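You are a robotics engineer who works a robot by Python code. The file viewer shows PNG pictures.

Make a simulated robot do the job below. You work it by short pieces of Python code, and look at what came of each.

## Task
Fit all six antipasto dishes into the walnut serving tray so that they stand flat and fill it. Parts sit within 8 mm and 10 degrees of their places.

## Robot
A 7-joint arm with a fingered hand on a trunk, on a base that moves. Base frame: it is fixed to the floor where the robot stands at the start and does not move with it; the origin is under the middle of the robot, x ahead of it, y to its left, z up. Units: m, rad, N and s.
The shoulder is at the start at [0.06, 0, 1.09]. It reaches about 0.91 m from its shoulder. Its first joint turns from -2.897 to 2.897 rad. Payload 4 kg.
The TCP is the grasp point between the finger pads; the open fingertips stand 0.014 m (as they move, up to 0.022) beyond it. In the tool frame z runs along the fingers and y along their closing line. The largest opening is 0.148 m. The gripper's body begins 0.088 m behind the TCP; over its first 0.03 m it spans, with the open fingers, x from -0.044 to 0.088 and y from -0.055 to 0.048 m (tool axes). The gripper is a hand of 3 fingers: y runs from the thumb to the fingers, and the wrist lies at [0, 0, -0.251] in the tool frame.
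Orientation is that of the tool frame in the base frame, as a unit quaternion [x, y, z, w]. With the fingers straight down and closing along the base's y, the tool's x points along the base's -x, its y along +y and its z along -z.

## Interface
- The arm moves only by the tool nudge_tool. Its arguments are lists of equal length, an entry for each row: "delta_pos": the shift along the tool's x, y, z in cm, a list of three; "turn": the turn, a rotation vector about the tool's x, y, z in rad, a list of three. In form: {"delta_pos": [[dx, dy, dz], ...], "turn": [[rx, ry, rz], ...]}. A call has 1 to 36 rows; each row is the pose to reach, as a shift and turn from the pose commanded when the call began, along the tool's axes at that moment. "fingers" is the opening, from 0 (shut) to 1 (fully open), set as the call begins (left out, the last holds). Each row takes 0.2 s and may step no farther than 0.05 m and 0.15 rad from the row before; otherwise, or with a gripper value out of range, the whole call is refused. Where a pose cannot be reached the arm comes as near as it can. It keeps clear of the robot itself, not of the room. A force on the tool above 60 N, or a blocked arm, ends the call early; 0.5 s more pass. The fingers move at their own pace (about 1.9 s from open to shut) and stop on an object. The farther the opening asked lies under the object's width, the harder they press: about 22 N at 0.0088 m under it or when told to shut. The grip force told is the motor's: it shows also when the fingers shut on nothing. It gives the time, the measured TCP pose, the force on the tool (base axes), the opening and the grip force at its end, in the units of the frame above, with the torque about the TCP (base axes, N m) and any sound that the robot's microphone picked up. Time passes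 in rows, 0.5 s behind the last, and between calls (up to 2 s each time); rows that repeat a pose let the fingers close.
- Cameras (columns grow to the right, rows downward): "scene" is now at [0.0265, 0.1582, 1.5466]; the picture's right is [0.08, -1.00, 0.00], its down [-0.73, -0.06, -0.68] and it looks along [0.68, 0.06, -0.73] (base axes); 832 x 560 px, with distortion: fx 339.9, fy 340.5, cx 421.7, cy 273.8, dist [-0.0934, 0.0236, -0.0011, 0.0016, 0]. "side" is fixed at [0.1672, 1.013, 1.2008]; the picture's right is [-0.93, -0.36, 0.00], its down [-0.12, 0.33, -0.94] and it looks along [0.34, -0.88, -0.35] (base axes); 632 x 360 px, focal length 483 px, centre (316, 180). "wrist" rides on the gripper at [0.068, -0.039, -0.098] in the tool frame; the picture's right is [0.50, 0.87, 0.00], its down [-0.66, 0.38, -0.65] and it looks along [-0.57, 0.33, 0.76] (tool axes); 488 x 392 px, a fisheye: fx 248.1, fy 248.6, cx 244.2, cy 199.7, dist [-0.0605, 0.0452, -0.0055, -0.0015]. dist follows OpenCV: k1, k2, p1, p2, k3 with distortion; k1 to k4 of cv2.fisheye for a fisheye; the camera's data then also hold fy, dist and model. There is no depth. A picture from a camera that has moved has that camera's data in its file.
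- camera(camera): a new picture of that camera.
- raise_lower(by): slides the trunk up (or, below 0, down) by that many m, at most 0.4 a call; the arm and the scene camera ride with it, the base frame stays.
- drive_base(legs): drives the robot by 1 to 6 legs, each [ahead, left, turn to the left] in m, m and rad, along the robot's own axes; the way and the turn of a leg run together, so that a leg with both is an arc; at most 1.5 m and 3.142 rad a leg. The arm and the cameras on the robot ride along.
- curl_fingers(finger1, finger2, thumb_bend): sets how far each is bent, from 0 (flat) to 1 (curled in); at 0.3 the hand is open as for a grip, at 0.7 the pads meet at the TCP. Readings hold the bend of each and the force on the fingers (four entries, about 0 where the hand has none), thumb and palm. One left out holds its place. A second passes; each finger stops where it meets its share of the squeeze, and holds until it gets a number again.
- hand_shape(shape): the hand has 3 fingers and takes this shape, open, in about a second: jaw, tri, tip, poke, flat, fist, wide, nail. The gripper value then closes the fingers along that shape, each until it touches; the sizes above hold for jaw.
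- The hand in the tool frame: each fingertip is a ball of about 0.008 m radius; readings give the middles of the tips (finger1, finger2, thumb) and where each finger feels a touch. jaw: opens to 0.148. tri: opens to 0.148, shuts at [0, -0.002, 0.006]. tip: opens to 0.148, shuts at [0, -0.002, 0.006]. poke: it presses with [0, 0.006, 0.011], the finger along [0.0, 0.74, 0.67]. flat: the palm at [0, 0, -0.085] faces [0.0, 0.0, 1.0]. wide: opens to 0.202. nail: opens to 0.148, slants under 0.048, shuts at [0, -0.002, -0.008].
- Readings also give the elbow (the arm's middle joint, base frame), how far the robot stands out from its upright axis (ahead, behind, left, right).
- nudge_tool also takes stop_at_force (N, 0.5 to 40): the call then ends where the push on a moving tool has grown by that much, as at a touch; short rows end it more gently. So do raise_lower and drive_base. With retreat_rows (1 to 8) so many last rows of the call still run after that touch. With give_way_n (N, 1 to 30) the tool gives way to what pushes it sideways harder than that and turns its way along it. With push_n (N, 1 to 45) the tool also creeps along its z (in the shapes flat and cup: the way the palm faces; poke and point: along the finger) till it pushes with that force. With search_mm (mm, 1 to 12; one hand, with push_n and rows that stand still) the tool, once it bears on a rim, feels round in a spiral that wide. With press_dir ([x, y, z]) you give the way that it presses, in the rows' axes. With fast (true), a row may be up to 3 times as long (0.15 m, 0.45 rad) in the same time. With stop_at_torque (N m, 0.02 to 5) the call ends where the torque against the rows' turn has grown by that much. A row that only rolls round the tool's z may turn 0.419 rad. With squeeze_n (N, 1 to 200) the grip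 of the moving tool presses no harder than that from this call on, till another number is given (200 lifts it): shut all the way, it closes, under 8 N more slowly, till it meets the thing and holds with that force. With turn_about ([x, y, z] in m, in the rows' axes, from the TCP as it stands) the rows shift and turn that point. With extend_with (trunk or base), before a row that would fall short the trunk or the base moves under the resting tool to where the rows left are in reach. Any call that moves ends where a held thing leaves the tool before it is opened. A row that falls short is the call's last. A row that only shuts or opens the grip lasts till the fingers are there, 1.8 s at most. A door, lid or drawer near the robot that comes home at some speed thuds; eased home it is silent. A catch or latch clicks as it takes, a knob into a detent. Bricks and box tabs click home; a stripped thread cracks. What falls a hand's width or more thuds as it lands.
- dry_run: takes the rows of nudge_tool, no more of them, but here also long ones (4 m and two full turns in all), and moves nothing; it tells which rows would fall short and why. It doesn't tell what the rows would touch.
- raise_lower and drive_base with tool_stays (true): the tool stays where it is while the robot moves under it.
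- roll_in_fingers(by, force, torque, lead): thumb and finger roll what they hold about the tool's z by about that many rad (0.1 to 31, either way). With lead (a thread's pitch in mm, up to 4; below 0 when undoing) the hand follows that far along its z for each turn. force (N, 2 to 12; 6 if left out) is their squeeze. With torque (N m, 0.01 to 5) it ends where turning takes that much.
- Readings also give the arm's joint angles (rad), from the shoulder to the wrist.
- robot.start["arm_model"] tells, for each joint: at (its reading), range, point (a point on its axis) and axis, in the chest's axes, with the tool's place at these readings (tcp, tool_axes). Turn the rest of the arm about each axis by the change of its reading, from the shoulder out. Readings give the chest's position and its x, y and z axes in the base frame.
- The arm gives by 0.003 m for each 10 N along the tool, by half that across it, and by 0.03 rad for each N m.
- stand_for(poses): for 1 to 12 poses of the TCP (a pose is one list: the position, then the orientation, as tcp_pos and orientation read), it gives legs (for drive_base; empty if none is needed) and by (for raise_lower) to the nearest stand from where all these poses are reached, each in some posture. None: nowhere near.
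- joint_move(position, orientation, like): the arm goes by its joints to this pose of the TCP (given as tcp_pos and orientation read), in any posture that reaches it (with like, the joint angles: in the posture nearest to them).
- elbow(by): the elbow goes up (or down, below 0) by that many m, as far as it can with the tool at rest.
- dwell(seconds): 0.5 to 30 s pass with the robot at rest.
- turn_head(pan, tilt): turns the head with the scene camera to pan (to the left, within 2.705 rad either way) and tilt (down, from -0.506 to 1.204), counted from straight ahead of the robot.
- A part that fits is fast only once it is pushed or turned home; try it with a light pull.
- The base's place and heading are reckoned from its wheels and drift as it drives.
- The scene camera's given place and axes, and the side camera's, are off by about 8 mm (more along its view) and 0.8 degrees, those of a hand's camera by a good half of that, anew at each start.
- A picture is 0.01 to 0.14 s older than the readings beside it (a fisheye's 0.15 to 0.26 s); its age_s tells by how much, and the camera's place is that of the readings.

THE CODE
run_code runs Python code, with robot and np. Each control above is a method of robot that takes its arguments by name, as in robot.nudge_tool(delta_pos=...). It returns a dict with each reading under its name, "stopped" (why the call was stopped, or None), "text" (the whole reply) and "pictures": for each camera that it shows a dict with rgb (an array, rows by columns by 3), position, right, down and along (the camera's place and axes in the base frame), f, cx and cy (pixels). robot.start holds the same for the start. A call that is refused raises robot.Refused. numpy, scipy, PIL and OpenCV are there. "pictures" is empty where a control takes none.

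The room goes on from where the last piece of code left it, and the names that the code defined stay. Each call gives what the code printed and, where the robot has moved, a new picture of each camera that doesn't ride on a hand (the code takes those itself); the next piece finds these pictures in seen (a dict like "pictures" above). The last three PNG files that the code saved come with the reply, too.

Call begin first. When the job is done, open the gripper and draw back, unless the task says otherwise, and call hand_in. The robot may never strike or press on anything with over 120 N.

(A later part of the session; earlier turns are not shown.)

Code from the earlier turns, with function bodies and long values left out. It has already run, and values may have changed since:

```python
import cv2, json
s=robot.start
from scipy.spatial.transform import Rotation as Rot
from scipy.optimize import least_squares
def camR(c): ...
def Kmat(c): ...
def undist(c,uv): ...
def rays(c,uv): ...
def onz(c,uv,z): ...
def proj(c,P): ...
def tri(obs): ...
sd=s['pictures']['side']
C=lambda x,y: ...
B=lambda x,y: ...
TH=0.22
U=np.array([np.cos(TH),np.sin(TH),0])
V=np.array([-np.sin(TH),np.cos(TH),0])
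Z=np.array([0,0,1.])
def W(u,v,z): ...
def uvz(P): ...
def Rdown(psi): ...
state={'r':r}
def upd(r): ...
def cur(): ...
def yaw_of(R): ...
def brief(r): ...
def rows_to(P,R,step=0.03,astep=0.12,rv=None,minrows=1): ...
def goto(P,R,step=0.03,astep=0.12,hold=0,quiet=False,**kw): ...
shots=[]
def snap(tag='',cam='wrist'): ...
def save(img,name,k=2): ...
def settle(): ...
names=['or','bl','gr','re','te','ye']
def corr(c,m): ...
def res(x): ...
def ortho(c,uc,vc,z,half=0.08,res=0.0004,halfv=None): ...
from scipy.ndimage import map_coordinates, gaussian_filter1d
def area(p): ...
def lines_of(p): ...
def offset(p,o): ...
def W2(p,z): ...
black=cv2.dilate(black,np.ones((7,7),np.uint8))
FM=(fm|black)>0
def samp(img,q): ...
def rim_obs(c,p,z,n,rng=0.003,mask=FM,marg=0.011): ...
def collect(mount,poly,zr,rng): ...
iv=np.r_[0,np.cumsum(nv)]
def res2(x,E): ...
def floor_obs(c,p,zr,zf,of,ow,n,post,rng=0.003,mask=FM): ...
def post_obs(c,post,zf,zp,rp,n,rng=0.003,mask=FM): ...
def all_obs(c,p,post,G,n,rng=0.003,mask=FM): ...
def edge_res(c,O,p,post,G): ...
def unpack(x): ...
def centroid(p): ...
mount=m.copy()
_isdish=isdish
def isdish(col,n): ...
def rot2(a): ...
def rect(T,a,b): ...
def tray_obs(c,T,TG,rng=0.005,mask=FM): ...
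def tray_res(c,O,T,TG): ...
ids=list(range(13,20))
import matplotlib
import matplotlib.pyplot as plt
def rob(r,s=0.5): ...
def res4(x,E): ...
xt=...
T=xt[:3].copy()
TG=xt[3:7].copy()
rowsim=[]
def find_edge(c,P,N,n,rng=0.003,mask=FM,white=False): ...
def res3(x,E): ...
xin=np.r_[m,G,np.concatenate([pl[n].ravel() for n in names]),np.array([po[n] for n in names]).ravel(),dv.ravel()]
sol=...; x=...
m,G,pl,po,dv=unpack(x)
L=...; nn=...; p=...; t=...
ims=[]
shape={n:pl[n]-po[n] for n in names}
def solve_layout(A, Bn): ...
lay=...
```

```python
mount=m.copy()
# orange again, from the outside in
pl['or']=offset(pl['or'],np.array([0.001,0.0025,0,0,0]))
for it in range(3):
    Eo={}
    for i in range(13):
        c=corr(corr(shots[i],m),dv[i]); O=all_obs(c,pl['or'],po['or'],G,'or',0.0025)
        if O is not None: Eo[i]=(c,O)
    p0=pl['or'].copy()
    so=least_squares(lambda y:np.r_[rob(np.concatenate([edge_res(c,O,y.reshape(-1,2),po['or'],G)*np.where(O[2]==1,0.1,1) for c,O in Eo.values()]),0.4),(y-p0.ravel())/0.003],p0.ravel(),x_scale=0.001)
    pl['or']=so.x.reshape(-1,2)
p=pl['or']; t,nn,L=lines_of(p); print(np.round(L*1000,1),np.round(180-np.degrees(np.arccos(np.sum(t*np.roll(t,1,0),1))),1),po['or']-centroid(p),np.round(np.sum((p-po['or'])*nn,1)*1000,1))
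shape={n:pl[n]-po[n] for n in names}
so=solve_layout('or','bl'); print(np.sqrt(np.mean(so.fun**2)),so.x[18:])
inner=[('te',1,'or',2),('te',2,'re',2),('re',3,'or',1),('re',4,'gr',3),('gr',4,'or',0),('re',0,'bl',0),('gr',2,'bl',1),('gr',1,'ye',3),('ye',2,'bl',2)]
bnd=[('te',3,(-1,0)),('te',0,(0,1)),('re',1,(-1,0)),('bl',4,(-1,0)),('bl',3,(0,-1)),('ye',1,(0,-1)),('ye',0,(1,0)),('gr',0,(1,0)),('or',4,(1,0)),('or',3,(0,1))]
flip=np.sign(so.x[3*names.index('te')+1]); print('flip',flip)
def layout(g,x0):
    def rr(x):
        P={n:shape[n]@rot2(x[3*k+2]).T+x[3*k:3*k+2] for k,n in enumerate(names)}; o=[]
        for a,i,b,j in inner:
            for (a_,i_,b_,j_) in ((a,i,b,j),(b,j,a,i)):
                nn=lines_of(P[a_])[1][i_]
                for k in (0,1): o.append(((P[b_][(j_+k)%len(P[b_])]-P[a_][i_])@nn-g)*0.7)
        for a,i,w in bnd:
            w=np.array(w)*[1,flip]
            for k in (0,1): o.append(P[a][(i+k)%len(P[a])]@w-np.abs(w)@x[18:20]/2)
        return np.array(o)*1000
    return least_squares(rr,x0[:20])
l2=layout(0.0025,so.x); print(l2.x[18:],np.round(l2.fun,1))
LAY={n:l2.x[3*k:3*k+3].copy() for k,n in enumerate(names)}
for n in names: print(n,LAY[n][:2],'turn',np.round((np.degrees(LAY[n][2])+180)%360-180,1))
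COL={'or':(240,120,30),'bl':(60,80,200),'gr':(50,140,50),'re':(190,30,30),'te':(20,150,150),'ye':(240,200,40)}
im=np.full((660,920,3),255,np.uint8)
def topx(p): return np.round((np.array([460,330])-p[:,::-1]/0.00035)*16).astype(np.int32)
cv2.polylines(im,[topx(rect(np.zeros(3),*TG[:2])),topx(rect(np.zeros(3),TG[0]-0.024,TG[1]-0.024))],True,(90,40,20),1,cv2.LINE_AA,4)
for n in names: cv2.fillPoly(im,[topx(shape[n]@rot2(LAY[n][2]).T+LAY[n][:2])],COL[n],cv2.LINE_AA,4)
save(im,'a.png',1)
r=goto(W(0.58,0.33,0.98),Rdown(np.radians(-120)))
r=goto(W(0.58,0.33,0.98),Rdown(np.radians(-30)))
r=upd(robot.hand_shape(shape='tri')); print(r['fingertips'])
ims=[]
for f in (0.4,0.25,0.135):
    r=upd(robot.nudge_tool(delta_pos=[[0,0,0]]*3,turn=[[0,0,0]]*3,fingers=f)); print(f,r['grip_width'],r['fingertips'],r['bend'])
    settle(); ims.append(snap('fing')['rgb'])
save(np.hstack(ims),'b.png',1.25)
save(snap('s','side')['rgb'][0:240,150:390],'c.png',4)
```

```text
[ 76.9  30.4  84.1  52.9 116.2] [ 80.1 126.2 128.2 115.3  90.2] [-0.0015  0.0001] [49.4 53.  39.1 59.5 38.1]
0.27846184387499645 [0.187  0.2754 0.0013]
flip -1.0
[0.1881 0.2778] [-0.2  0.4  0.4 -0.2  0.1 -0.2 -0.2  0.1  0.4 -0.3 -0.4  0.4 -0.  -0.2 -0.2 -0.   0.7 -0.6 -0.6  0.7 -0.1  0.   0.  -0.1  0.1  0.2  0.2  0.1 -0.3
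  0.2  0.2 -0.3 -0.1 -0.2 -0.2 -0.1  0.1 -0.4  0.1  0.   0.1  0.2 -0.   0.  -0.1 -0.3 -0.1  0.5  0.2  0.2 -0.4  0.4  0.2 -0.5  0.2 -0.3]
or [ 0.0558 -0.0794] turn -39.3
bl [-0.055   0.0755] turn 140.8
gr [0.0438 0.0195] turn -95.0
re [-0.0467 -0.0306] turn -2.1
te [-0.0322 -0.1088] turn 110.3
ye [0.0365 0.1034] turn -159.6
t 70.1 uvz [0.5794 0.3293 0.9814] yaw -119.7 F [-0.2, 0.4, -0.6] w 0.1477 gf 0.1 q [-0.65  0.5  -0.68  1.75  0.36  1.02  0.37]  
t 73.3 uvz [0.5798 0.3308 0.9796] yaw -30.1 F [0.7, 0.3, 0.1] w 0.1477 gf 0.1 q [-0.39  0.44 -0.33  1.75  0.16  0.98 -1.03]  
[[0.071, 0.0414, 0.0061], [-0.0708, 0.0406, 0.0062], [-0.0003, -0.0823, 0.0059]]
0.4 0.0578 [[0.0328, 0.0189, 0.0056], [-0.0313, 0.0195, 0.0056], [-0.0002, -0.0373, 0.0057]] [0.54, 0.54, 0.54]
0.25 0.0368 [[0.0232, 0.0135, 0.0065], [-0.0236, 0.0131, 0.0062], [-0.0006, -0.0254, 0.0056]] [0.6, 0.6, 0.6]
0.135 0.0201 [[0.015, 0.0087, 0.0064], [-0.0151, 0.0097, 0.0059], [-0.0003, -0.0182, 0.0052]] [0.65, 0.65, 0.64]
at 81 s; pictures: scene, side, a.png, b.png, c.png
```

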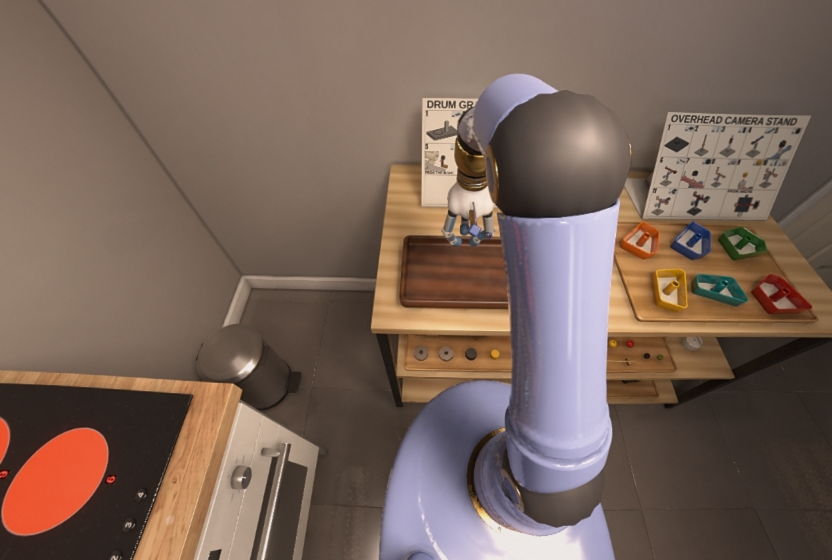

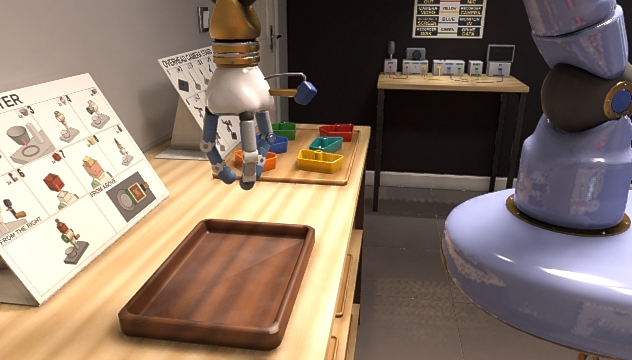

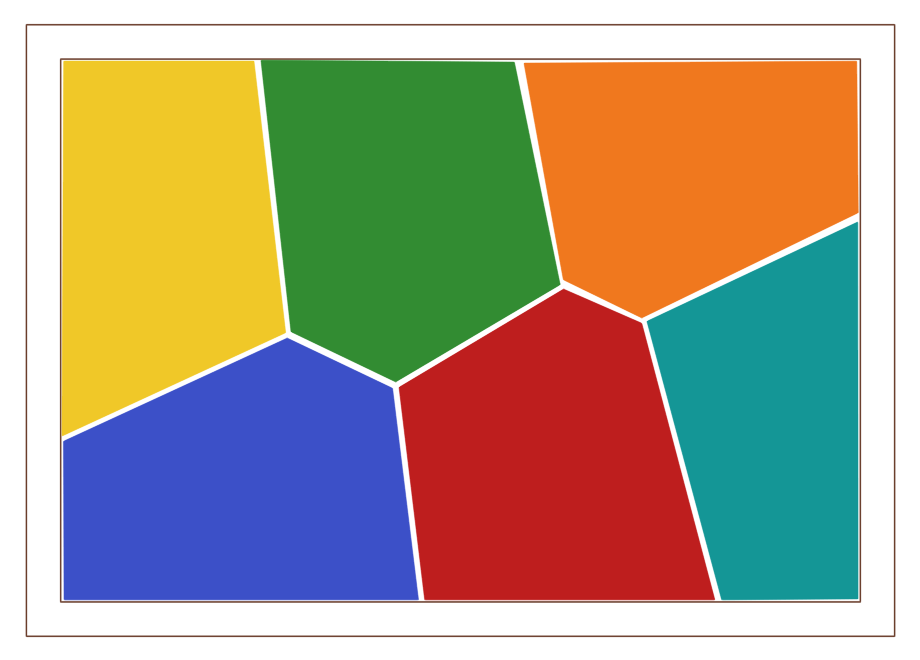

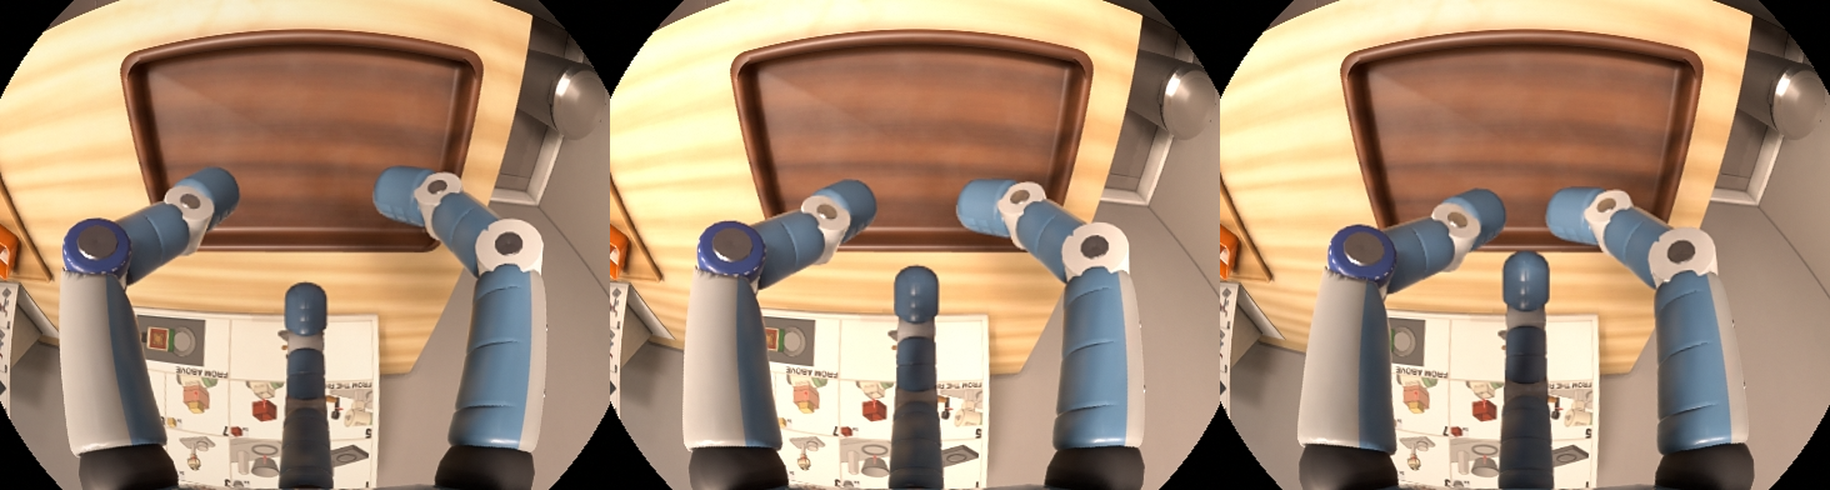

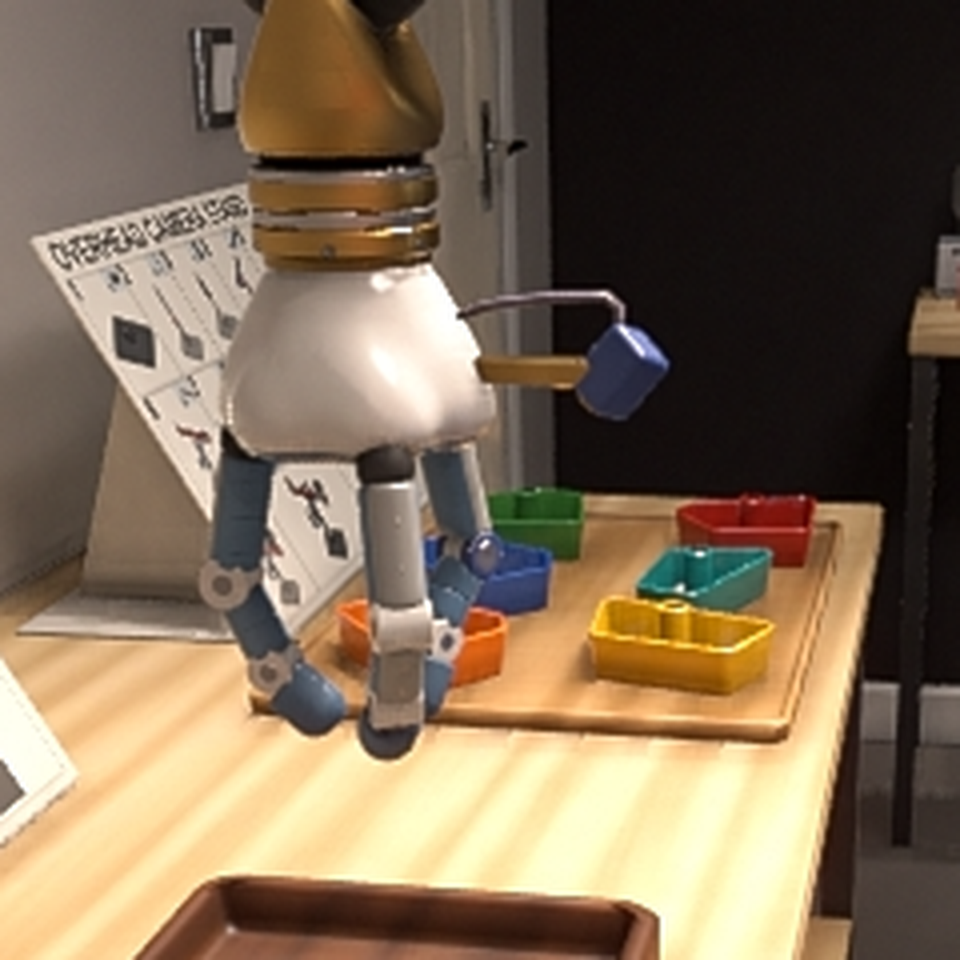

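```python
def probe(dz,stepmm=0.7,force=3,**kw):
    n=int(np.ceil(dz*1000/stepmm)); assert n<=36
    r=upd(robot.nudge_tool(delta_pos=[[0,0,dz*100*(k+1)/n] for k in range(n)],turn=[[0,0,0]]*n,stop_at_force=force,**kw)); brief(r); return r
Rq=Rdown(np.radians(-30))
r=goto(W(0.607,0.325,0.87),Rq,hold=1,fingers=0.05)
r=goto(W(0.607,0.325,0.842),Rq,step=0.01,hold=1)
r=probe(0.024); print(r['fingertips'],r['finger forces']); r=settle(); brief(r); print(r['fingertips'],r['finger forces'])
c=snap('touch'); a=c['rgb']
r=goto(W(0.607,0.325,0.88),Rq,hold=1)
# tips against the picture
def tcp_of(c):
    Rt=Rot.from_matrix(camR(c).T@CAMT[1].T); return c['position']-Rt.apply(CAMT[0]),Rt
Ms=[];ps=[]
for c in shots[7:20]:
    if c['tag'] in('cal','tray'):
        Rt=Rot.from_quat(c['q']); ps.append(Rt.inv().apply(c['position']-c['tcp'])); Ms.append(Rt.inv().as_matrix()@camR(c).T)
CAMT=(np.mean(ps,0),Rot.from_matrix(np.array(Ms)).mean().as_matrix()); print(CAMT,np.std(ps,0))
ims=[]
for c,tips in ((shots[14],s['fingertips']),([q for q in shots if q['tag']=='fing'][2],[[0.015, 0.0087, 0.0064], [-0.0151, 0.0097, 0.0059], [-0.0003, -0.0182, 0.0052]])):
    p_,Rt=tcp_of(c); im=cv2.resize(c['rgb'],None,fx=4,fy=4,interpolation=cv2.INTER_CUBIC); cc=corr(c,mount)
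    for tp in tips:
        Pc=p_+Rt.apply(tp); d=Pc-cc['position']; d/=np.linalg.norm(d); e1=np.cross(d,[0,0,1]); e1/=np.linalg.norm(e1); e2=np.cross(d,e1)
        aa=np.linspace(0,6.3,40); q=proj(cc,Pc+0.008*(np.cos(aa)[:,None]*e1+np.sin(aa)[:,None]*e2))
        cv2.polylines(im,[np.round(((q+.5)*4-.5)*16).astype(np.int32)],True,(255,255,0),1,cv2.LINE_AA,4)
    ims.append(im)
save(np.vstack([ims[0][350:1200,150:1800],ims[1][550:1000,150:1800]]),'a.png',1)
```

```text
t 82.5 uvz [0.6075 0.3256 0.8694] yaw -29.9 F [1.0, -0.5, -0.4] w 0.0085 gf 0.1 q [-0.33  0.68 -0.28  1.72  0.26  0.77 -1.12]  
t 83.5 uvz [0.6067 0.3252 0.8432] yaw -29.7 F [0.2, 1.3, 0.4] w 0.0081 gf 0.1 q [-0.3   0.74 -0.26  1.73  0.27  0.71 -1.14]  
t 90.2 uvz [0.6066 0.3235 0.8229] yaw -29.7 F [-0.3, -0.3, 0.2] w 0.0081 gf 0.0 q [-0.31  0.78 -0.27  1.73  0.32  0.67 -1.18] STOP stopped in row 31: the force on the tool changed by as much as was asked; the commanded pose now lies on the row's line, as far along as the tool got
[[0.0093, 0.0054, 0.0059], [-0.0095, 0.0055, 0.0058], [0.0008, -0.0121, 0.0071]] [0.0, 0.1, 0.0, 0.0, 0.9, 0.1]
t 90.7 uvz [0.6066 0.3235 0.8229] yaw -29.7 F [0.2, 0.9, 2.1] w 0.0081 gf 0.0 q [-0.31  0.78 -0.27  1.73  0.32  0.67 -1.18]  
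[[0.0093, 0.0054, 0.0059], [-0.0095, 0.0055, 0.0058], [0.0008, -0.0121, 0.0071]] [0.0, 0.0, 0.1, 0.1, 1.0, 0.0]
t 91.6 uvz [0.6073 0.3264 0.8796] yaw -30.3 F [0.4, 0.0, 0.4] w 0.0085 gf 0.0 q [-0.35  0.67 -0.31  1.71  0.26  0.8  -1.12]  
(array([ 0.0682, -0.0396, -0.0975]), array([[ 0.4998, -0.6556, -0.5661],
       [ 0.8661,  0.3779,  0.3271],
       [-0.0005, -0.6538,  0.7567]])) [0.0008 0.0013 0.001 ]
at 92 s; pictures: scene, side, a.png
```

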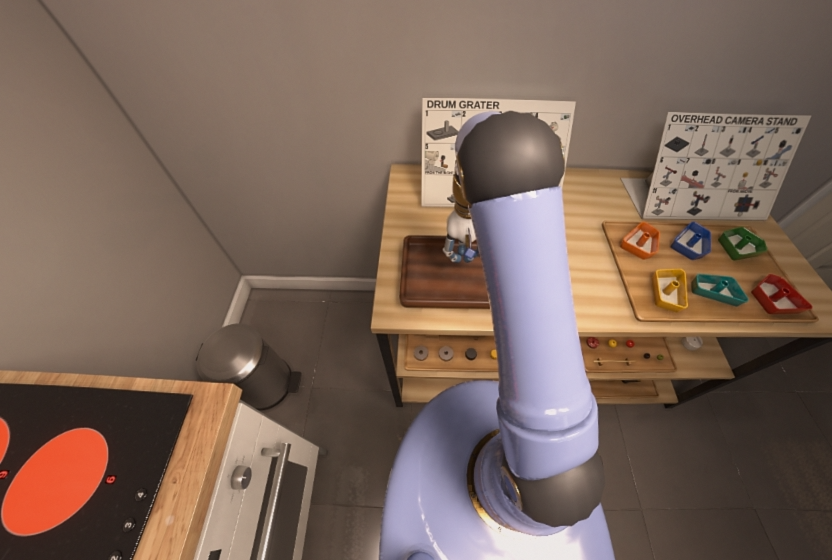

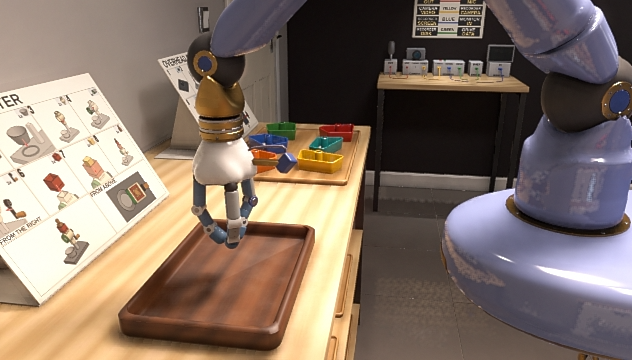

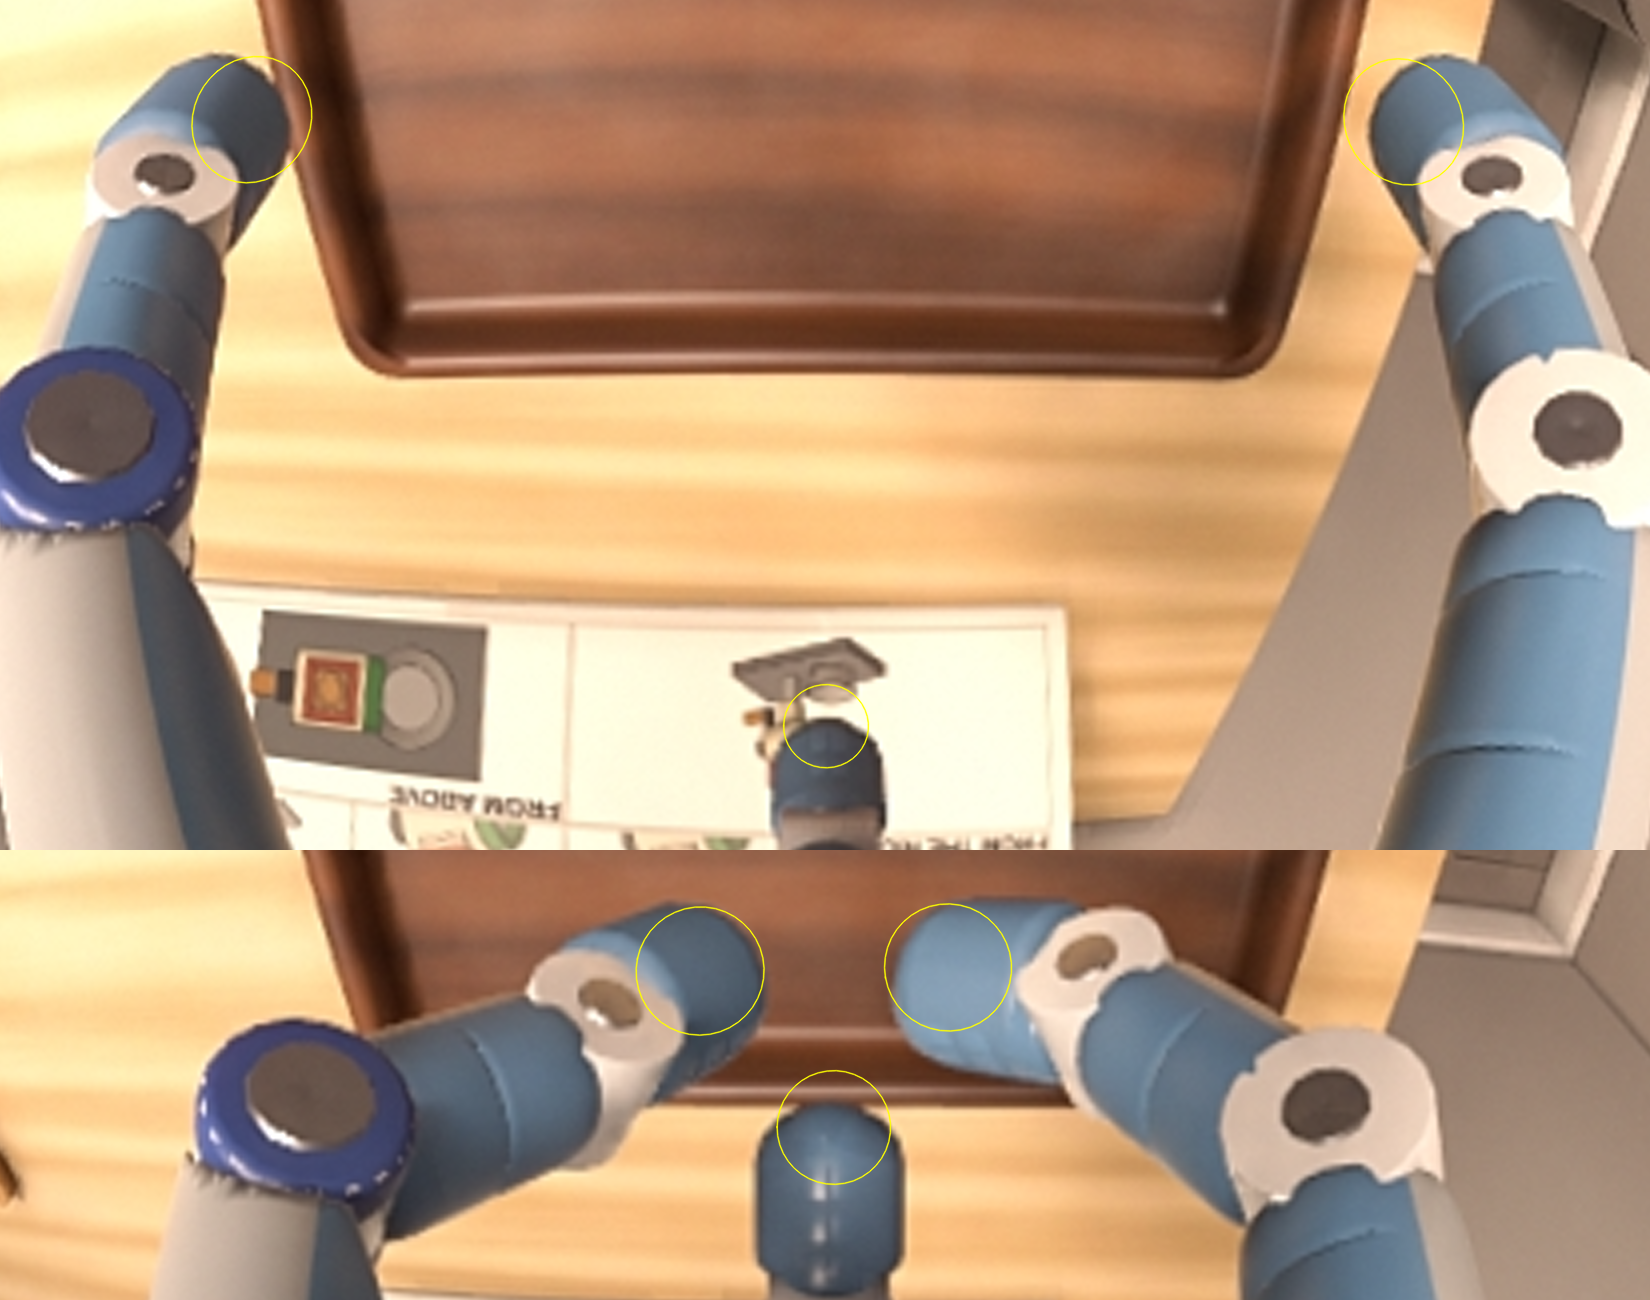

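```python
for i,c in enumerate(shots):
    if 'wrist' and c.get('model')=='fisheye':
        Rt=Rot.from_quat(c['q']); print(i,c['tag'],Rt.inv().apply(c['position']-c['tcp'])*1000,Rot.from_matrix(Rt.inv().as_matrix()@camR(c).T@CAMT[1].T).as_rotvec()*1000,c['age_s'])
# touch the rim: thumb (lowest tip) over the far rim's middle line
uR=T[0]+TG[0]/2-0.006
Rq2=Rdown(np.radians(-30))
tipw=Rq2.apply([0.0008,-0.0121,0])
r=goto(W(uR,0.325,0.88)-tipw,Rq2,hold=1)
r=goto(W(uR,0.325,0.858)-tipw,Rq2,step=0.01,hold=1)
r=probe(0.02,stepmm=0.6); r=settle(); brief(r); print(r['fingertips'],r['finger forces'])
p_,R_=cur(); print(uvz(p_+R_.apply(r['fingertips'])))
r=goto(W(uR,0.325,0.90)-tipw,Rq2,hold=1)
```

```text
0 t0 [ 68.1064 -40.3779 -99.4069] [-0.4582 -0.1405 -1.5042] 0.19
1 te [ 69.3775 -40.4043 -97.1088] [ 1.9729 -0.9627  0.014 ] 0.202
2 ye [ 68.7388 -41.5048 -98.2878] [-2.4731 -0.9719 -1.08  ] 0.187
3 or [ 68.7253 -38.6896 -97.6475] [ 1.798   1.8598 -0.6187] 0.206
4 bl [ 66.5813 -39.0776 -96.8436] [ 2.2662 -1.3233  1.6301] 0.191
5 gr [ 68.215  -39.1597 -95.644 ] [-4.3005 -0.0519 -1.1793] 0.177
6 re [ 68.9017 -38.7438 -96.6524] [2.398  3.97   0.6151] 0.196
7 cal [ 68.0104 -36.6657 -99.0539] [ 1.1772 -0.2444 -0.2951] 0.183
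8 cal [ 68.1828 -37.3878 -97.1737] [2.1959 0.5712 0.1674] 0.186
9 cal [ 68.0665 -40.8369 -95.5696] [0.3655 1.6269 2.1127] 0.206
10 cal [ 67.7683 -41.3385 -97.8607] [-0.0034 -3.2587 -0.5839] 0.191
11 cal [ 67.8153 -39.6571 -98.4964] [-0.3223  2.1503  1.085 ] 0.195
12 cal [ 68.17   -40.1817 -95.9946] [0.3005 2.0771 0.5042] 0.181
13 tray [ 69.8858 -40.1422 -98.4707] [-0.6384 -0.137   1.1946] 0.192
14 tray [ 69.4554 -38.8008 -98.0493] [-1.1434  0.017  -0.3559] 0.177
15 tray [ 66.6407 -40.7447 -98.1444] [-1.1912 -0.4686  0.0236] 0.179
16 tray [ 67.1053 -39.432  -97.3208] [ 1.0794 -1.0076 -0.0515] 0.183
17 tray [ 68.8941 -39.1314 -96.2661] [-0.3555 -1.2331 -2.0638] 0.202
18 tray [ 68.2675 -40.1443 -97.9   ] [-0.7387 -0.6264 -0.5078] 0.206
19 tray [ 68.3666 -39.9405 -96.8057] [-0.7256  0.5334 -1.2295] 0.177
20 fing [ 68.5769 -39.0223 -96.6   ] [ 3.3143  0.5565 -1.0467] 0.187
21 fing [ 68.5465 -39.1176 -96.6   ] [ 3.2471  0.5779 -1.0416] 0.199
22 fing [ 68.5769 -39.0223 -96.6   ] [ 3.2471  0.5779 -1.0416] 0.177
24 touch [ 68.6023 -38.6403 -97.9127] [-0.8024  0.639   1.3916] 0.204
t 92.9 uvz [0.7151 0.3357 0.8812] yaw -29.9 F [-0.2, -0.6, -0.2] w 0.0086 gf 0.1 q [-0.26  0.96 -0.28  1.14  0.26  1.08 -1.07]  
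t 94.0 uvz [0.7137 0.3334 0.8575] yaw -29.9 F [-0.1, -0.1, -0.9] w 0.0086 gf 0.0 q [-0.25  0.98 -0.27  1.17  0.26  1.02 -1.08]  
t 99.1 uvz [0.7147 0.3357 0.8478] yaw -29.9 F [-0.2, 0.8, 2.4] w 0.0065 gf 0.1 q [-0.26  1.01 -0.3   1.17  0.29  1.   -1.09] STOP stopped in row 23: the force on the tool changed by as much as was asked; the commanded pose now lies on the row's line, as far along as the tool got
t 99.6 uvz [0.7148 0.336  0.8477] yaw -29.9 F [-0.2, 0.7, 1.7] w 0.0074 gf 0.0 q [-0.26  1.01 -0.3   1.17  0.29  1.   -1.09]  
[[0.0103, 0.0052, 0.006], [-0.0095, 0.0055, 0.0058], [0.0, -0.0122, 0.0064]] [1.8, 0.1, 0.0, 0.0, 0.5, 0.0]
[[0.7084 0.3457 0.8417]
 [0.7258 0.3361 0.8419]
 [0.7087 0.3254 0.8413]]
t 100.6 uvz [0.7137 0.3323 0.9007] yaw -29.9 F [0.2, 0.1, 1.3] w 0.0076 gf 0.0 q [-0.27  0.92 -0.3   1.16  0.27  1.09 -1.08]
at 101 s; pictures: scene, side
```

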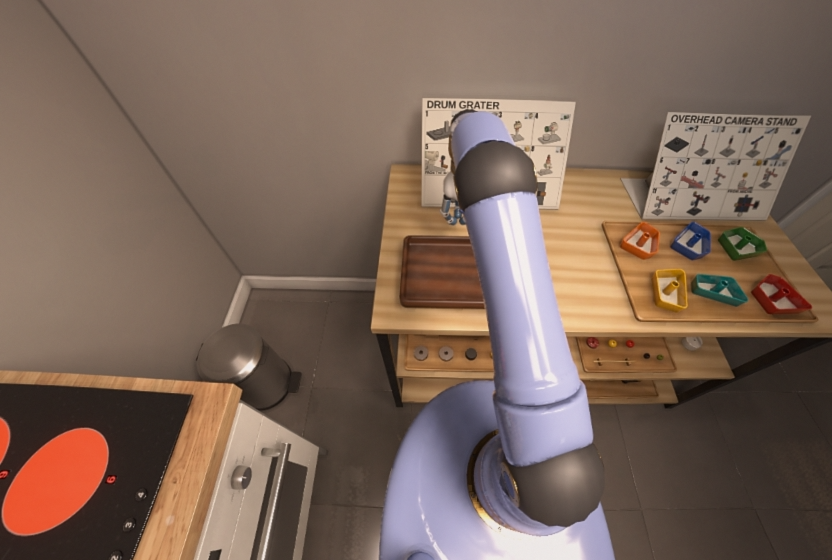

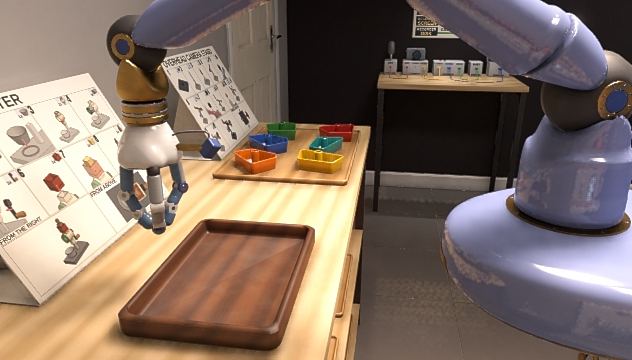

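```python
sp=0.6538; cpp=np.sqrt(1-sp*sp); hz=np.array([-np.cos(np.pi/6),0.5,0])
CAMT=(np.array([0.0682,-0.0394,-0.0976]),np.array([[0.5,np.cos(np.pi/6),0],hz*cpp+np.array([0,0,-sp]),hz*sp+np.array([0,0,cpp])]).T)
mount0=mount.copy(); G0=G.copy()
mount=mount0.copy(); mount[:3]+=CAMT[1].T@np.array([0,0,0.0035])
G=G0.copy(); G[[0,1,4]]-=0.0035
# refit the tray with the final mount
xt[5]-=0.0035
for it in range(2):
    ET={i:tray_obs(corr(corr(shots[i],mount),xt[7:].reshape(-1,6)[k]),xt[:3],xt[3:7]) for k,i in enumerate(ids)}
    xt=least_squares(res4,xt,args=(ET,),x_scale=0.001).x
T=xt[:3].copy(); TG=xt[3:7].copy(); print(T,TG,G)
def look(tag=''):
    c=snap(tag); state['pose']=tcp_of(c); return corr(c,mount)
def upd(r): state['r']=r; state['pose']=None; return r
def cur():
    if state.get('pose') is None:
        c=dict(robot.camera(camera='wrist')['pictures']['wrist']); state['pose']=tcp_of(c)
    return state['pose']
def where():
    p,R=cur(); zt=uvz(R.apply([0,0,1])); print('  at',uvz(p),'yaw %.2f'%np.degrees(yaw_of(R)),'lean mrad',np.round(zt[:2]*1000,1))
state['pose']=None
def mkmask(polys,off,k=1.25,dil=7):
    f=np.zeros((392,488),np.uint8)
    for pts in polys: cv2.fillPoly(f,[np.round((np.array(pts)-[off,0])/k).astype(np.int32)],1)
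    return cv2.dilate(f,np.ones((dil,dil),np.uint8))>0
FMc=mkmask([[(1490,188),(1508,205),(1500,240),(1465,255),(1400,292),(1398,440),(1410,490),(1305,490),(1297,440),(1312,340),(1326,275),(1326,240),(1355,222),(1385,228),(1430,205),(1460,190)],
 [(1545,205),(1560,185),(1615,187),(1690,228),(1718,250),(1722,300),(1750,440),(1752,490),(1650,490),(1660,440),(1650,290),(1600,245),(1555,235)],
 [(1525,248),(1552,265),(1552,490),(1498,490),(1500,265)]],1220,dil=9)|(black>0)
FMp=mkmask([[(855,178),(877,200),(870,230),(835,250),(778,285),(783,440),(795,490),(695,490),(683,440),(692,340),(703,270),(703,238),(735,218),(765,220),(800,198),(825,183)],
 [(955,205),(970,180),(1035,180),(1085,218),(1120,228),(1130,255),(1140,440),(1142,490),(1040,490),(1055,440),(1062,275),(1015,235),(965,228)],
 [(916,263),(941,280),(941,490),(890,490),(892,280)]],610,dil=9)|(black>0)
def clearance(n,psi,r0=0.0265,h=0.0):
    pin=offset(shape[n],-0.003); t,nn,L=lines_of(pin)
    pts=np.vstack([pin[e]+np.arange(0,L[e],0.001)[:,None]*t[e] for e in range(len(pin))]); pts=np.c_[pts,np.zeros(len(pts))]
    best=1
    for k in range(3):
        a=psi+np.radians(30+120*k); d=np.array([np.cos(a),np.sin(a),0])
        for sl in np.arange(0,0.03,0.002):
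            q=d*(r0+sl*0.707)+np.array([0,0,h+sl*0.707]); best=min(best,np.linalg.norm(pts-q,axis=1).min()-0.009)
    return best
for n in names: print(n,'turn %.0f'%((np.degrees(LAY[n][2])+180)%360-180),[(a,round(clearance(n,np.radians(a))*1000)) for a in range(-120,0,10)])
```

```text
[ 0.607   0.3253 -0.0038] [0.2146 0.3047 0.8298 0.004 ] [0.8412 0.8139 0.0082 0.0028 0.8528 0.0099]
or turn -39 [(-120, -3), (-110, -3), (-100, -3), (-90, -1), (-80, 0), (-70, 3), (-60, 2), (-50, 0), (-40, -1), (-30, -2), (-20, -2), (-10, -2)]
bl turn 141 [(-120, -2), (-110, -2), (-100, -2), (-90, -1), (-80, 1), (-70, 4), (-60, 3), (-50, 1), (-40, 0), (-30, -1), (-20, -1), (-10, -1)]
gr turn -95 [(-120, 4), (-110, 5), (-100, 3), (-90, 2), (-80, 2), (-70, 2), (-60, 3), (-50, 5), (-40, 7), (-30, 5), (-20, 4), (-10, 4)]
re turn -2 [(-120, 2), (-110, 2), (-100, 1), (-90, 2), (-80, 3), (-70, 5), (-60, 5), (-50, 4), (-40, 5), (-30, 6), (-20, 7), (-10, 4)]
te turn 110 [(-120, -8), (-110, -8), (-100, -8), (-90, -7), (-80, -6), (-70, -3), (-60, -5), (-50, -6), (-40, -7), (-30, -7), (-20, -6), (-10, -7)]
ye turn -160 [(-120, -3), (-110, -2), (-100, -1), (-90, -2), (-80, -3), (-70, -3), (-60, -3), (-50, -2), (-40, -3), (-30, -4), (-20, -5), (-10, -4)]
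at 101 s; pictures: none, as the robot has not moved
```

```python
MW=np.array([U,V,Z])  # world->uvz
def cam_in(c,Rd,td):
    # camera as seen in the dish's own frame (post on the origin, rim at G[0])
    c2=dict(c); Ri=Rd.inv().as_matrix()
    c2['position']=MW.T@(Ri@(MW@c['position']-td)+[0,0,G[0]])
    for k in('right','down','along'): c2[k]=MW.T@Ri@MW@c[k]
    return c2
def dpose(y): return Rot.from_rotvec([y[4],y[5],0])*Rot.from_euler('z',y[2]),np.array([y[0],y[1],y[3]])
def coarse(c,n,y,mask,span=0.02):
    dm=isdish(c['rgb'].reshape(-1,3),n).reshape(c['rgb'].shape[:2]).astype(np.float32)*2-1; dm[mask]=0
    dm=cv2.GaussianBlur(dm,(0,0),1.0)
    p=shape[n]; t,nn,L=lines_of(p); pts=[];w=[]
    for e in range(len(p)):
        sarr=np.arange(0.008,L[e]-0.008,0.004)[:,None]
        for off,z,ww in((-0.002,0,1),(0.003,0,-1),(-0.012,G[1]-G[0],-0.5),(-0.006,(G[1]-G[0])*0.7,0.5)):
            q=p[e]+sarr*t[e]+off*nn[e]; pts.append(np.c_[q,np.full(len(q),z)]); w+=[ww]*len(q)
    Rd,td=dpose(y); pts=Rd.apply(np.vstack(pts))+td; w=np.array(w)
    g=np.arange(-span,span+1e-6,0.001); dd=np.array([[a,b,0] for a in g for b in g])
    q=proj(c,((pts[None]+dd[:,None])@MW).reshape(-1,3)).reshape(len(dd),-1,2)
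    sc_=samp(dm,q)@w; k=np.argmax(sc_); y=y.copy(); y[:2]+=dd[k,:2]; return y
def fit_dish(cs,n,y,mask,free=False,span=0.0,verbose=True,sig=(0.0015,0.015)):
    y=np.array(y,float)
    if span: y=coarse(cs[0],n,y,mask,span)
    y0=y.copy(); zero=np.zeros(2)
    sz,st=sig if free else (1e-5,1e-4)
    for rng in(0.0035,0.003,0.0025):
        Os=[(c,all_obs(cam_in(c,*dpose(y)),shape[n],zero,G,n,rng,mask)) for c in cs]; Os=[o for o in Os if o[1] is not None]
        if not Os: print(n,'not seen'); return y
        def f(y): return np.r_[0.5*rob(np.concatenate([edge_res(cam_in(c,*dpose(y)),O,shape[n],zero,G)*np.where((O[2]==1)&(n in('ye','or')),0.2,1) for c,O in Os]),0.4),(y[:3]-y0[:3])/[0.01,0.01,0.2],(y[3]-y0[3])/sz,(y[4:]-y0[4:])/st]
        so=least_squares(f,y,x_scale=[.001,.001,.02,.001,.02,.02]); y=so.x
    if verbose: print(n,'uv',y[:2],'yaw %.2f'%np.degrees(y[2]),'z %.4f'%y[3],'tilt',np.round(np.degrees(y[4:]),1),'n',len(so.fun),'med %.2f'%(2*np.median(np.abs(so.fun))),'sd',np.round(np.sqrt(np.diag(np.linalg.inv(so.jac.T@so.jac)))[:3]*[1000,1000,57.3],2))
    return y
def draw(im,c,P,k,col,closed=True):
    P=np.asarray(P); Q=np.vstack([np.linspace(P[i],P[(i+1)%len(P)],12) for i in range(len(P)-(0 if closed else 1))])
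    q=proj(c,Q@MW); cv2.polylines(im,[np.round(((q+.5)*k-.5)*16).astype(np.int32)],False,col,1,cv2.LINE_AA,4)
def rim3(n,y,off=0,dz=0):
    Rd,td=dpose(y); p=offset(shape[n],off); return Rd.apply(np.c_[p,np.full(len(p),dz)])+td
def overlay(c,dishes,Tt=None,k=2.5,extra=[]):
    im=cv2.resize(c['rgb'],None,fx=k,fy=k,interpolation=cv2.INTER_CUBIC)
    aa=np.linspace(0,2*np.pi,16,endpoint=False)
    for n,y in dishes.items():
        draw(im,c,rim3(n,y),k,(255,255,255)); Rd,td=dpose(y)
        draw(im,c,Rd.apply(np.c_[0.01*np.cos(aa),0.01*np.sin(aa),np.full(16,G[4]-G[0])])+td,k,(255,255,255))
    if Tt is not None: draw(im,c,np.c_[rect(Tt,TG[0]-0.002,TG[1]-0.002),np.full(4,TG[2]+0.003)],k,(0,255,255))
    for P in extra: draw(im,c,P,k,(0,255,0))
    return im
def drive_to(u_,v_,h=TH):
    x_,y_,hd=state['r']['robot x, y, heading']; d=W(u_,v_,0)[:2]-[x_,y_]; d=rot2(-hd-(h-hd)/2)@d
    r=upd(robot.drive_base(legs=[[float(d[0]),float(d[1]),float(h-hd)]])); brief(r)
    x_,y_,hd=r['robot x, y, heading']; print('  base',uvz(np.array([x_,y_,0]))[:2],hd); return r
src={n:np.r_[po[n],0,G[0],0,0] for n in names}
r=goto(W(0.56,0.27,0.96),Rdown(np.radians(25)),fingers=0.22)
drive_to(0.063,-0.20)
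r=goto(W(src['ye'][0],src['ye'][1],0.93),Rdown(np.radians(25)),hold=1); settle()
c=look('ye'); where()
y=fit_dish([c],'ye',src['ye'],FMp,span=0.02)
save(overlay(c,{'ye':y}),'a.png',1)
```

```text
t 102.7 uvz [0.5599 0.2717 0.9579] yaw 25.0 F [0.0, 0.2, 0.5] w 0.0325 gf 0.0 q [-0.09  0.39 -0.1   1.88  0.06  0.87 -2.04]  
t 105.9 uvz [ 0.56   -0.1921  0.9565] yaw 24.4 F [-0.8, 0.1, 0.1] w 0.0325 gf 0.0 q [-0.09  0.39 -0.1   1.88  0.06  0.87 -2.04]  
  base [ 0.0663 -0.1936] 0.217
t 106.6 uvz [ 0.549  -0.1991  0.9297] yaw 24.8 F [-0.3, -0.1, -0.2] w 0.0325 gf 0.0 q [-0.07  0.42 -0.1   1.95  0.06  0.78 -2.07]  
  at [ 0.547  -0.1979  0.9284] yaw 24.71 lean mrad [1.2 3.9]
ye uv [ 0.5496 -0.2003] yaw -0.37 z 0.8412 tilt [-0.  0.] n 121 med 0.25 sd [0.26 0.33 0.65]
at 107 s; pictures: scene, side, a.png
```

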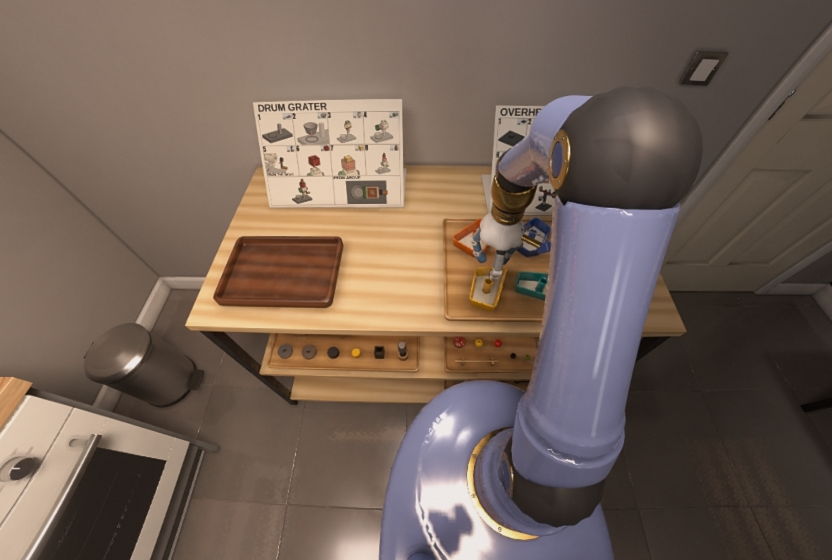

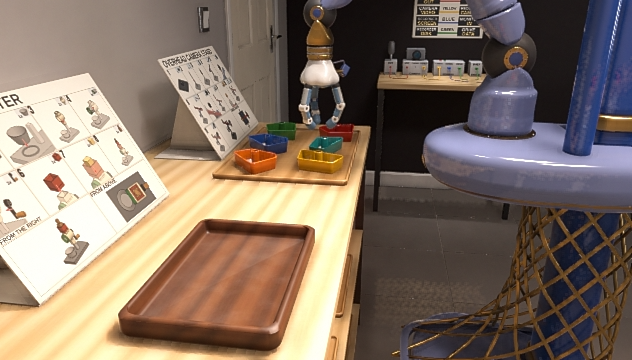

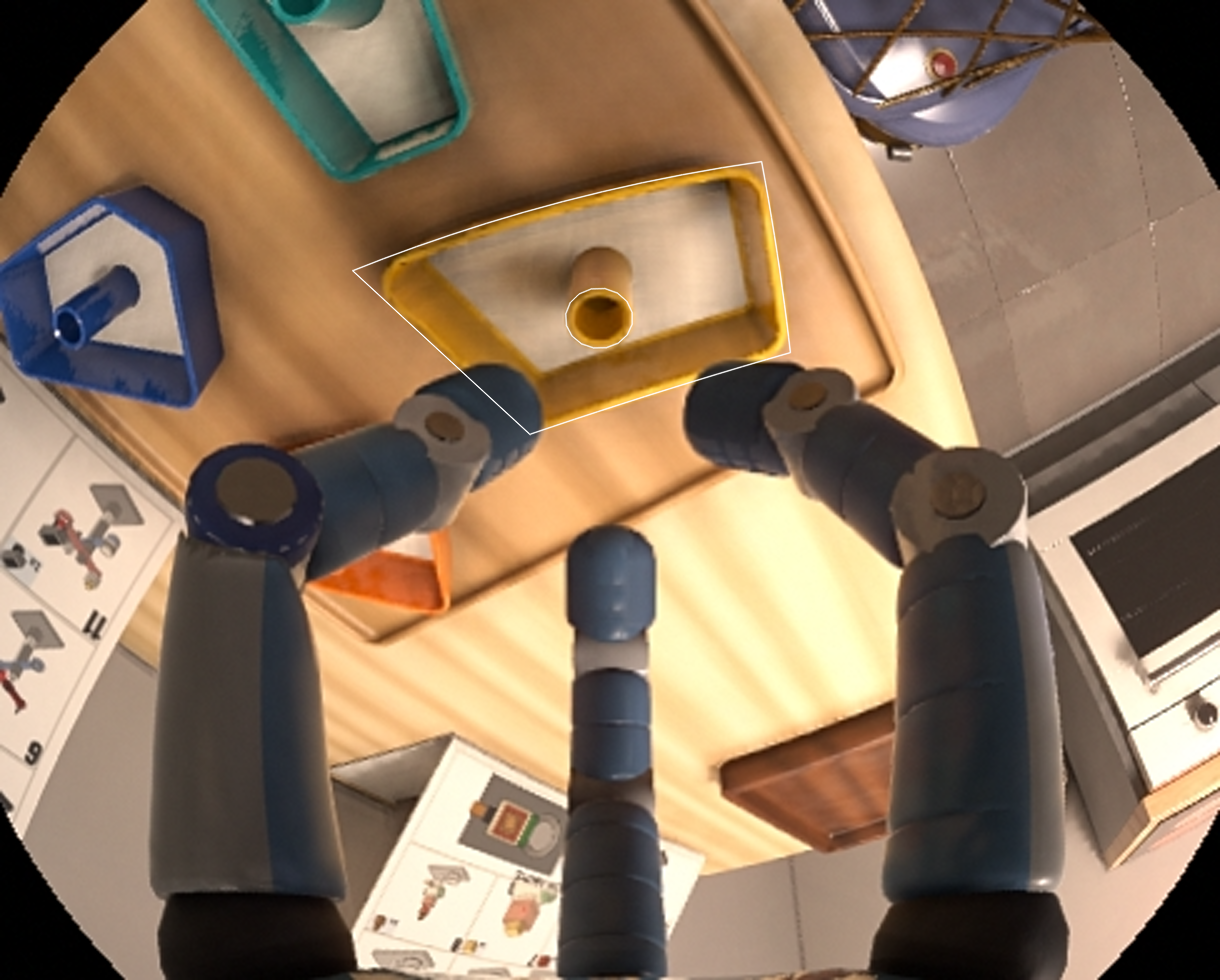

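```python
def fine(P,R,tol=0.0005,tries=3):
    for k in range(tries):
        p,Rc=cur()
        if np.linalg.norm(p-P)<tol and (Rc.inv()*R).magnitude()<0.004: break
        goto(P,R,step=0.01,hold=2,quiet=True)
    where()
def approach(n,y,psi,h=0.003):
    R=Rdown(np.radians(psi))
    goto(W(y[0],y[1],0.875),R,step=0.015,hold=2); fine(W(y[0],y[1],0.875),R)
    c=look(n); y=fit_dish([c],n,y,FMp)
    fine(W(y[0],y[1],0.872),R)
    r=goto(W(y[0],y[1],G[0]+h+0.006),R,step=0.003,hold=2,stop_at_force=5); print(r['finger forces'])
    c=look(n); where(); y=fit_dish([c],n,y,FMp)
    return y,c
y,c=approach('ye',y,25)
save(overlay(c,{'ye':y}),'a.png',1)
save(snap('s','side')['rgb'][90:190,260:380],'b.png',7)
```

```text
t 108.4 uvz [ 0.5509 -0.2016  0.8765] yaw 25.3 F [0.7, -0.5, -0.3] w 0.0325 gf 0.2 q [-0.05  0.53 -0.08  1.97  0.06  0.65 -2.08]  
  at [ 0.55   -0.2016  0.8744] yaw 24.84 lean mrad [ 7.8 -7.3]
ye uv [ 0.5508 -0.2005] yaw -0.63 z 0.8412 tilt [-0.  0.] n 65 med 0.20 sd [0.39 0.45 1.32]
  at [ 0.5524 -0.2023  0.8734] yaw 25.15 lean mrad [-1.3 -4.2]
t 115.0 uvz [ 0.5507 -0.1987  0.8482] yaw 25.2 F [-0.1, 0.5, -0.7] w 0.0325 gf 0.0 q [-0.04  0.59 -0.07  1.98  0.06  0.58 -2.07]  
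[0.1, 0.0, 0.0, 0.0, 0.0, 0.1]
  at [ 0.552 -0.199  0.847] yaw 25.12 lean mrad [-0.8 -3.2]
ye uv [ 0.5523 -0.2008] yaw -0.63 z 0.8412 tilt [-0.  0.] n 61 med 0.21 sd [0.33 0.63 1.23]
at 115 s; pictures: scene, side, a.png, b.png
```

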